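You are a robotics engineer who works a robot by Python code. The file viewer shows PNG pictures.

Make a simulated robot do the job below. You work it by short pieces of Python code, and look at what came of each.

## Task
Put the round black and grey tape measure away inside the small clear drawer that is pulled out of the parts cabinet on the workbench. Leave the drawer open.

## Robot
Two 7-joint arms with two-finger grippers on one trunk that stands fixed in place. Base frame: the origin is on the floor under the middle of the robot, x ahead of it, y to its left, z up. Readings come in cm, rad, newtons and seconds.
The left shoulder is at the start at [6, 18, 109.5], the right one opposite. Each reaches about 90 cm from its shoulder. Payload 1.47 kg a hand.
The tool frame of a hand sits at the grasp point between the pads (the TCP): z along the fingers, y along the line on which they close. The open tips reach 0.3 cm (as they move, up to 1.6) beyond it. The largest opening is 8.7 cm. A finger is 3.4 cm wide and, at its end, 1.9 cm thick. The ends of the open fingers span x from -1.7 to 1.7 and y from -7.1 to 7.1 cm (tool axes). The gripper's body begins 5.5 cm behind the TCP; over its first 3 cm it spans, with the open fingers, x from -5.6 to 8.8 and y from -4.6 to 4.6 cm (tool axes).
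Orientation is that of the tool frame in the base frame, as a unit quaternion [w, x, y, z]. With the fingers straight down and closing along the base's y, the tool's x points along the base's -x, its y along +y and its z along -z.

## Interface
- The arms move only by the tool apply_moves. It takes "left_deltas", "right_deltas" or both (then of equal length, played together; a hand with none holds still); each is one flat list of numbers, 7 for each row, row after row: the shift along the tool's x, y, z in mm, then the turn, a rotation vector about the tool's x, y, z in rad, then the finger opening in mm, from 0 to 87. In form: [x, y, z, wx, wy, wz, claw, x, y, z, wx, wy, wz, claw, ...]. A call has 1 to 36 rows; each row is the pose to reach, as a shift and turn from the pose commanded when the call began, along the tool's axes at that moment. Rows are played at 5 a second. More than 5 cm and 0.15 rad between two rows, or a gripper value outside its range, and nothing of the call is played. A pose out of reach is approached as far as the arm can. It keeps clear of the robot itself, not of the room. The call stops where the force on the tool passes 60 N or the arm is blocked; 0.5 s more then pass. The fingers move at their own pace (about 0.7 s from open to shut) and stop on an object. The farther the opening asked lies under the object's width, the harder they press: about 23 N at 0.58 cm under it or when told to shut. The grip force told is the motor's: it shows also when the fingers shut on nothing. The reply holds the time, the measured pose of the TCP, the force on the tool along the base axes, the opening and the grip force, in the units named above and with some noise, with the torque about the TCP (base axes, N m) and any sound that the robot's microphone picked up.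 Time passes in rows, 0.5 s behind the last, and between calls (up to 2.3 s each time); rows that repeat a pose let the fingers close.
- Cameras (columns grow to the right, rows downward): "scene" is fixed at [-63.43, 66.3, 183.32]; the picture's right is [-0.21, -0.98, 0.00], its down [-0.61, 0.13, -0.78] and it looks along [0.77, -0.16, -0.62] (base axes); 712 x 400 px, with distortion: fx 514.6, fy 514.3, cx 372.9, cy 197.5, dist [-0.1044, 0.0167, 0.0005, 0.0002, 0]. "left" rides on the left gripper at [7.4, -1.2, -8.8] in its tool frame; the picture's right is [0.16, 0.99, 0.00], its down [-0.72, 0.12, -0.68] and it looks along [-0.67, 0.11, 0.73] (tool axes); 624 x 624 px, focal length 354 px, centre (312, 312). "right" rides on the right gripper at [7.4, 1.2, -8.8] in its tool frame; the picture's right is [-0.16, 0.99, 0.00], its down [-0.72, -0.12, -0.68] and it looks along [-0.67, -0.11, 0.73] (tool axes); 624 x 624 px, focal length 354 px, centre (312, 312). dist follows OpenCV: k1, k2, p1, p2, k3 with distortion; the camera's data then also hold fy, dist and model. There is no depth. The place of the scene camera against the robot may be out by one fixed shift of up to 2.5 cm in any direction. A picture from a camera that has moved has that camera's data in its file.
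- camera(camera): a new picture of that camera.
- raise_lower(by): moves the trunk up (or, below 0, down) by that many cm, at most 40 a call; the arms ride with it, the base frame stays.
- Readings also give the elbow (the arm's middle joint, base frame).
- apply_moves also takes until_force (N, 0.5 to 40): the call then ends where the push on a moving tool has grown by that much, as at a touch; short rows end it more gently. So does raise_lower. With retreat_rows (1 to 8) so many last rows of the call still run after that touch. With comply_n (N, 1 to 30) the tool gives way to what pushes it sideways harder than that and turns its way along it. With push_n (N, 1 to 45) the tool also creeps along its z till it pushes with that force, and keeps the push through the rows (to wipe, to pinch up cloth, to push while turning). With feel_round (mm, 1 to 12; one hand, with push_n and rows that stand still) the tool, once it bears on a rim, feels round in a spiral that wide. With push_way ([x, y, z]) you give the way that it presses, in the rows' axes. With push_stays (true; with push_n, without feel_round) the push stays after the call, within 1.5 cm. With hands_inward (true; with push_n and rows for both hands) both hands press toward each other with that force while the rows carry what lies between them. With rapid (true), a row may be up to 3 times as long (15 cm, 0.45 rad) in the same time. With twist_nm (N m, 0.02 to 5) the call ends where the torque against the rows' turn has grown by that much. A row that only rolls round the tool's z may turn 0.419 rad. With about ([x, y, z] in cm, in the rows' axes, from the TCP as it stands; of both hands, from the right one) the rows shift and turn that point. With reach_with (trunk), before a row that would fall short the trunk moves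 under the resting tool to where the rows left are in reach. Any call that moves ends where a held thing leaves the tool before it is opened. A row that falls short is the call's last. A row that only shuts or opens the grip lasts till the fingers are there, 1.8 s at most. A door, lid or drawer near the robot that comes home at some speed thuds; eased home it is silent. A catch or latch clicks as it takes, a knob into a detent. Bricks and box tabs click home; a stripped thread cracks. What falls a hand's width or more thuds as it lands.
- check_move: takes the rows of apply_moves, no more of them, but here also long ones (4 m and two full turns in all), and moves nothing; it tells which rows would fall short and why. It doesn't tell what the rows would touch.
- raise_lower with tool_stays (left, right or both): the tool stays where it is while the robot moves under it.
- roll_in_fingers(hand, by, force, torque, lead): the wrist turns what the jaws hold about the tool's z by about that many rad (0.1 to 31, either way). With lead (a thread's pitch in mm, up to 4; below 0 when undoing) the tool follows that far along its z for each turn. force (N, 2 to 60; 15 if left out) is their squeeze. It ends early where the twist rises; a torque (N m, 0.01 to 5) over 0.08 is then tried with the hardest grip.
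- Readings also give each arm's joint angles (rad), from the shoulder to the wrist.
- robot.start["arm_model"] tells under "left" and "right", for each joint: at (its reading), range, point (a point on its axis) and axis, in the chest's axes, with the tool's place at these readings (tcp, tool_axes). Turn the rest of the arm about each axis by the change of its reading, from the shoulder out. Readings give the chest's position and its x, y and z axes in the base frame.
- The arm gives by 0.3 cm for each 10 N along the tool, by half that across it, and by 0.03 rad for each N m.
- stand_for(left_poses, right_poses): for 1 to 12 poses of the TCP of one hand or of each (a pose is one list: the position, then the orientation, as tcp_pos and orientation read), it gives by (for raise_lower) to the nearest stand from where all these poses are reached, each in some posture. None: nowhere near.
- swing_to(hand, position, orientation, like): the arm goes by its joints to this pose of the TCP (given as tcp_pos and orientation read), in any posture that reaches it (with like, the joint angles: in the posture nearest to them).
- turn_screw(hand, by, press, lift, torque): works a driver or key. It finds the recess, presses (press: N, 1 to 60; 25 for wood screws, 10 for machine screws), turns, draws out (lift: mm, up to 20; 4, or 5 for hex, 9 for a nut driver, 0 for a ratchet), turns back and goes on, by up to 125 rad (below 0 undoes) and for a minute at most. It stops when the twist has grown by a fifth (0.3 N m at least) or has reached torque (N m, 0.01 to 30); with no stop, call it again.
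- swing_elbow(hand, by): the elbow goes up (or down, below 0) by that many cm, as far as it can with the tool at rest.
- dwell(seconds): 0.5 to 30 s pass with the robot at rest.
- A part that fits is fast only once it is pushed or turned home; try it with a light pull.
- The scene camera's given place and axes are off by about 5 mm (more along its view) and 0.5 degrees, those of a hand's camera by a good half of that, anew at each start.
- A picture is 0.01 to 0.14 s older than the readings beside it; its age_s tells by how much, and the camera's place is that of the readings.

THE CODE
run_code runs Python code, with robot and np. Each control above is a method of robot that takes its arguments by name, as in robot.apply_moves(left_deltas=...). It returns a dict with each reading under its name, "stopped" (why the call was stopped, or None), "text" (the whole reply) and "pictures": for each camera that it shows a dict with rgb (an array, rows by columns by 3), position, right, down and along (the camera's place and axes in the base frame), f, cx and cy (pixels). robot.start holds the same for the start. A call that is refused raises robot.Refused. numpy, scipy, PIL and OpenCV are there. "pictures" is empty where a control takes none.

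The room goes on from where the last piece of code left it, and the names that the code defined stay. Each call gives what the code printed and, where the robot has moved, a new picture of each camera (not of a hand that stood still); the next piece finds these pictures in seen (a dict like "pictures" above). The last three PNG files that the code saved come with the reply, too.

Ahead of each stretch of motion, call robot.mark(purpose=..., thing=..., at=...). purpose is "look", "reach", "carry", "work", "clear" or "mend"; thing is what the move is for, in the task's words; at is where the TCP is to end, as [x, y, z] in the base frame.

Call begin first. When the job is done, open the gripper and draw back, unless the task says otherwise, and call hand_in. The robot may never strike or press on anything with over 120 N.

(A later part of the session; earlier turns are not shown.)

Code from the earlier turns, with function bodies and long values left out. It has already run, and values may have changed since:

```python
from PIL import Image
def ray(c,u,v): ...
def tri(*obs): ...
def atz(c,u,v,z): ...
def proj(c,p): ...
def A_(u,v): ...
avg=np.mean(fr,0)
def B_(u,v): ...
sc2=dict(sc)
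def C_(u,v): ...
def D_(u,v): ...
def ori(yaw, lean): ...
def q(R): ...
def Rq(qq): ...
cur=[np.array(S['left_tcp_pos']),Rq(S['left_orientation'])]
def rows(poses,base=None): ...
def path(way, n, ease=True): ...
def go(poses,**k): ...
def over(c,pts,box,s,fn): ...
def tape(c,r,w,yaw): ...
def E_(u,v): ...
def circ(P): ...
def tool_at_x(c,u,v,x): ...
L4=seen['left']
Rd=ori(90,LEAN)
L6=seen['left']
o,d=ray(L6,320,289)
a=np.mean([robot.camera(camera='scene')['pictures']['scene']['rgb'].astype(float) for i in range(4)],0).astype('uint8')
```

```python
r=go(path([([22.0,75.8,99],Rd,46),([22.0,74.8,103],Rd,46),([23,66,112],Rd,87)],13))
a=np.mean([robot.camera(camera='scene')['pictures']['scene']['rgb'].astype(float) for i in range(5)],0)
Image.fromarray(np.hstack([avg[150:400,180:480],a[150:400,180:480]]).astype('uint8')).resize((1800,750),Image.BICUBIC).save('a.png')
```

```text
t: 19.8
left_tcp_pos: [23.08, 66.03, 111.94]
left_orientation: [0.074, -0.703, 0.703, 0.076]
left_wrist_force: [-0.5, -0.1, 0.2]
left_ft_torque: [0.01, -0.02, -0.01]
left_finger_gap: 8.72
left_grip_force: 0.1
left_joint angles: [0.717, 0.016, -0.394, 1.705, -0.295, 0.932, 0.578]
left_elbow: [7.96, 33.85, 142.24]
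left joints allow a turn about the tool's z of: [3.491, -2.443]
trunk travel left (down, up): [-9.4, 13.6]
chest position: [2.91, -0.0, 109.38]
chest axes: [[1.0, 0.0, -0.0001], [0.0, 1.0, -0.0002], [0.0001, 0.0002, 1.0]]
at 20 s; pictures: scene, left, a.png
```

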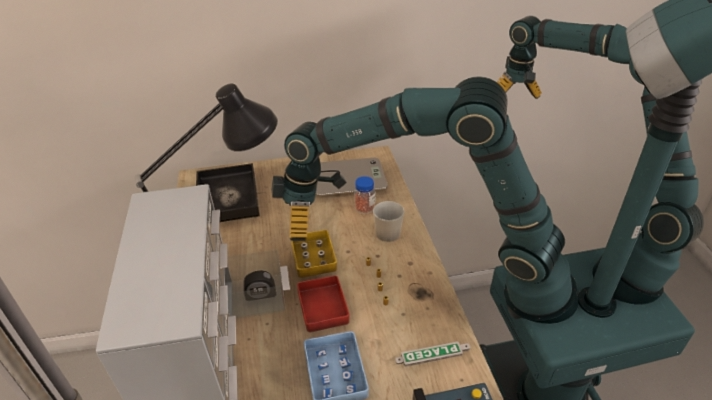

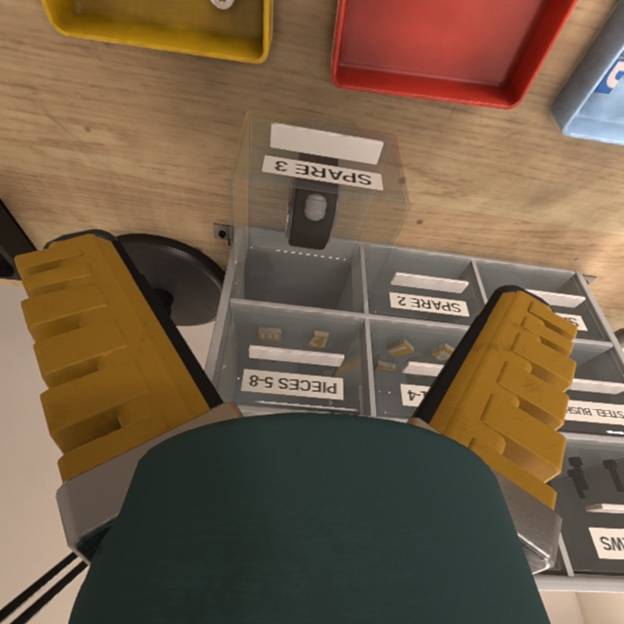

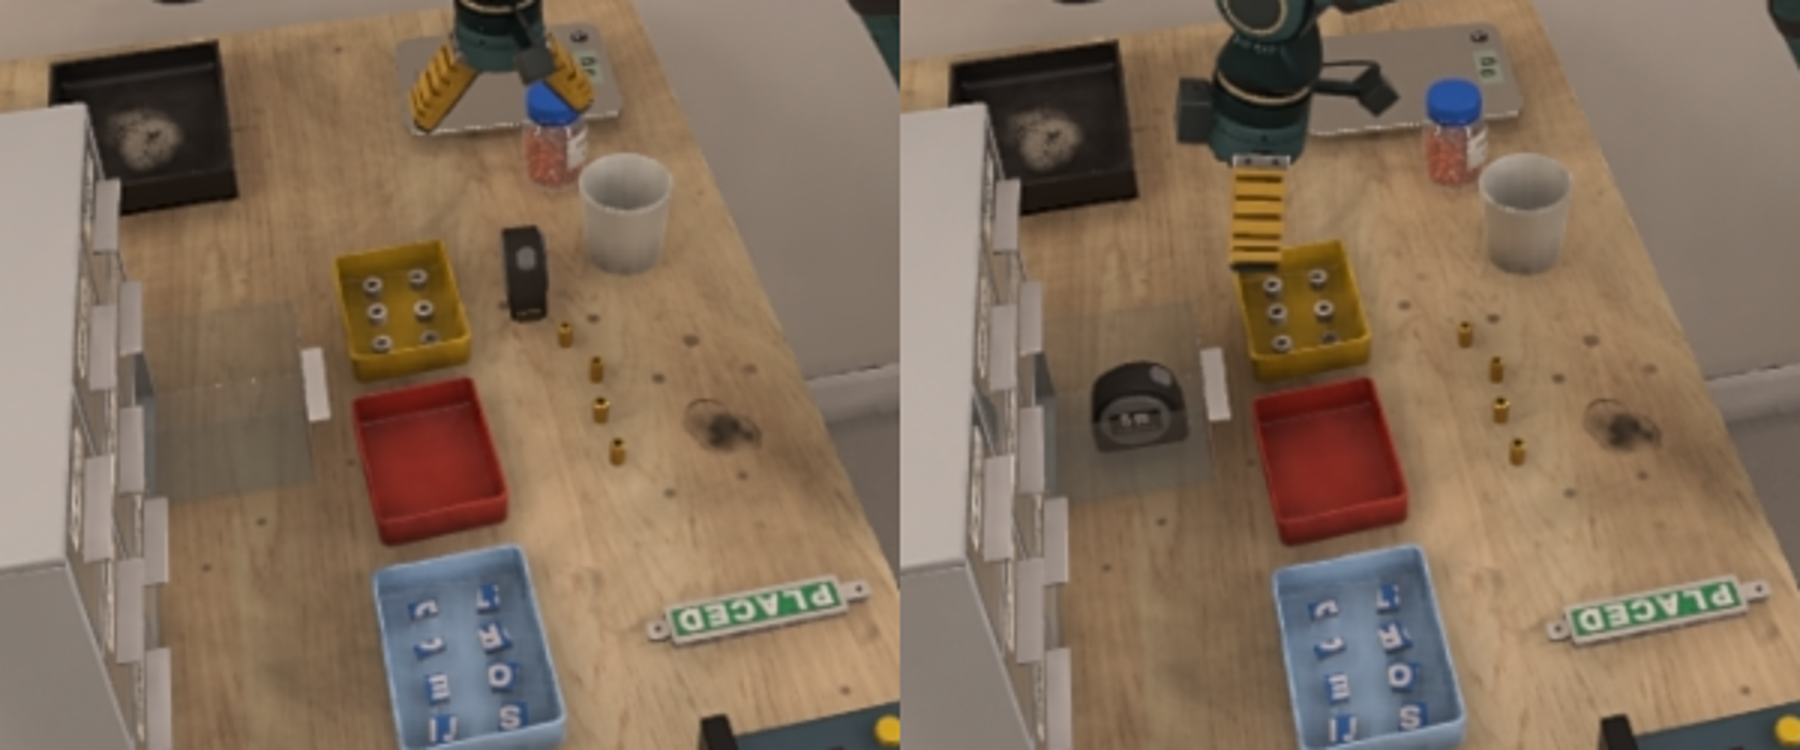

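```python
L7=seen['left'];sc7=dict(sc2);sc7['rgb']=a.astype('uint8')
print('button',tri((L7,316,207),(sc2,266.2,274.5)),tri((L7,316,207),(L6,324,299)))
print('rim',tri((L7,409,203),(L4,471,207),(sc2,*B_(765,515))),tri((L7,232,178),(L4,200,165),(sc2,*B_(722,150))))
T=tape([22,76.2,94.5],3.5,3.0,90)
over(L7,T,(220,100,420,300),4,'a.png');over(sc7,T,(225,240,305,320),10,'b.png')
```

```text
button (array([22.02, 74.11, 97.09]), [array([-0.04, -0.06, -0.04]), array([0.04, 0.06, 0.04])]) (array([22.07, 73.79, 97.59]), [array([-0.04, -0.01, -0.  ]), array([0.04, 0.01, 0.  ])])
rim (array([16.03, 71.03, 99.11]), [array([-0.14, -0.12, -0.03]), array([ 0.05, -0.05, -0.07]), array([0.09, 0.17, 0.09])]) (array([27.95, 71.17, 99.06]), [array([ 0.01, -0.13, -0.09]), array([-0.14, -0.01, -0.04]), array([0.12, 0.14, 0.14])])
at 20 s; pictures: a.png, b.png
```

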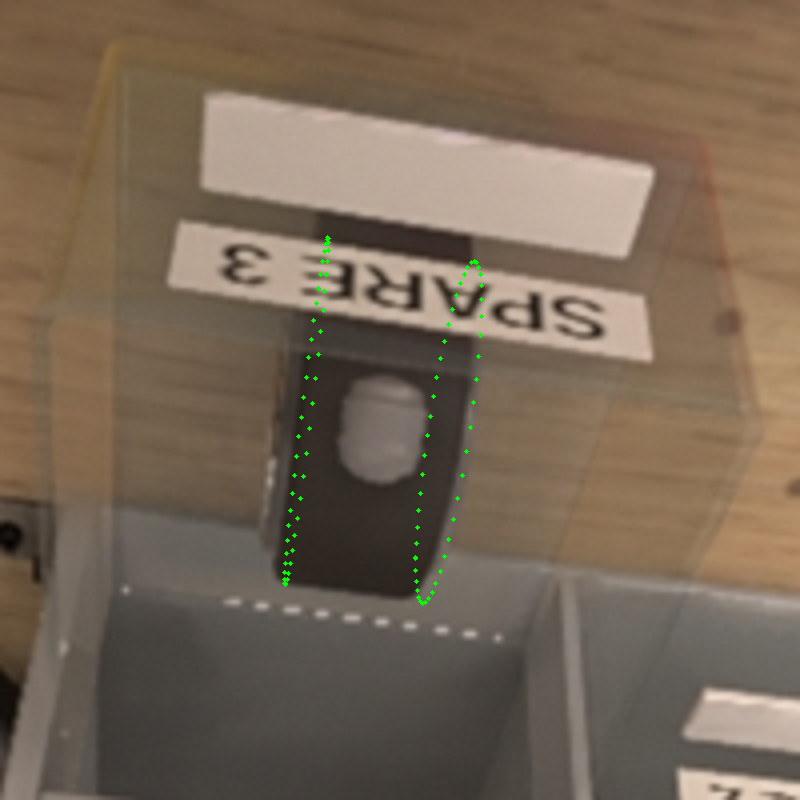

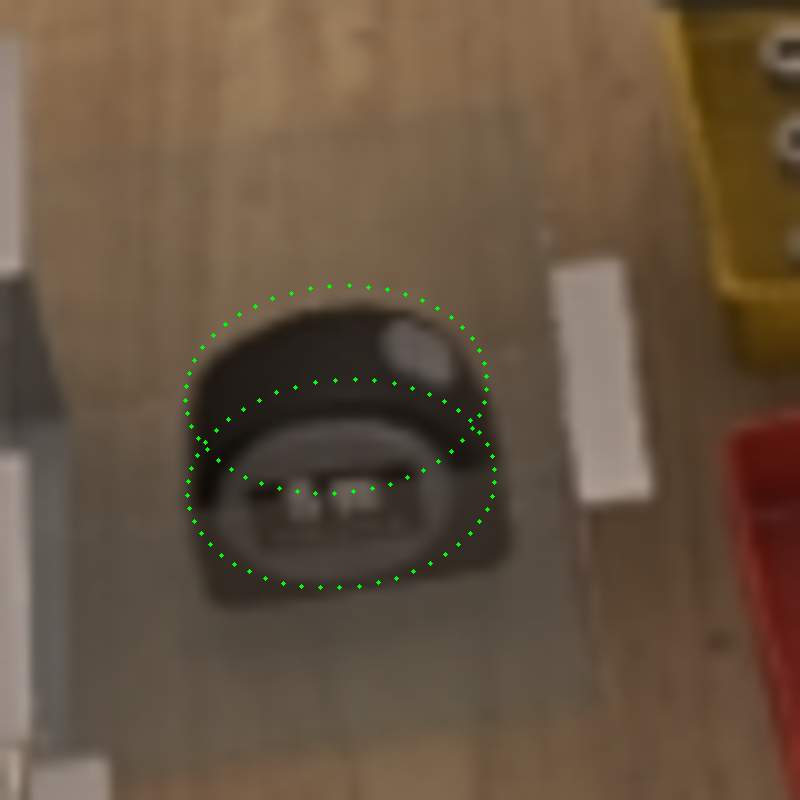

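Request:
hand_in()

```text
Handed in.
```

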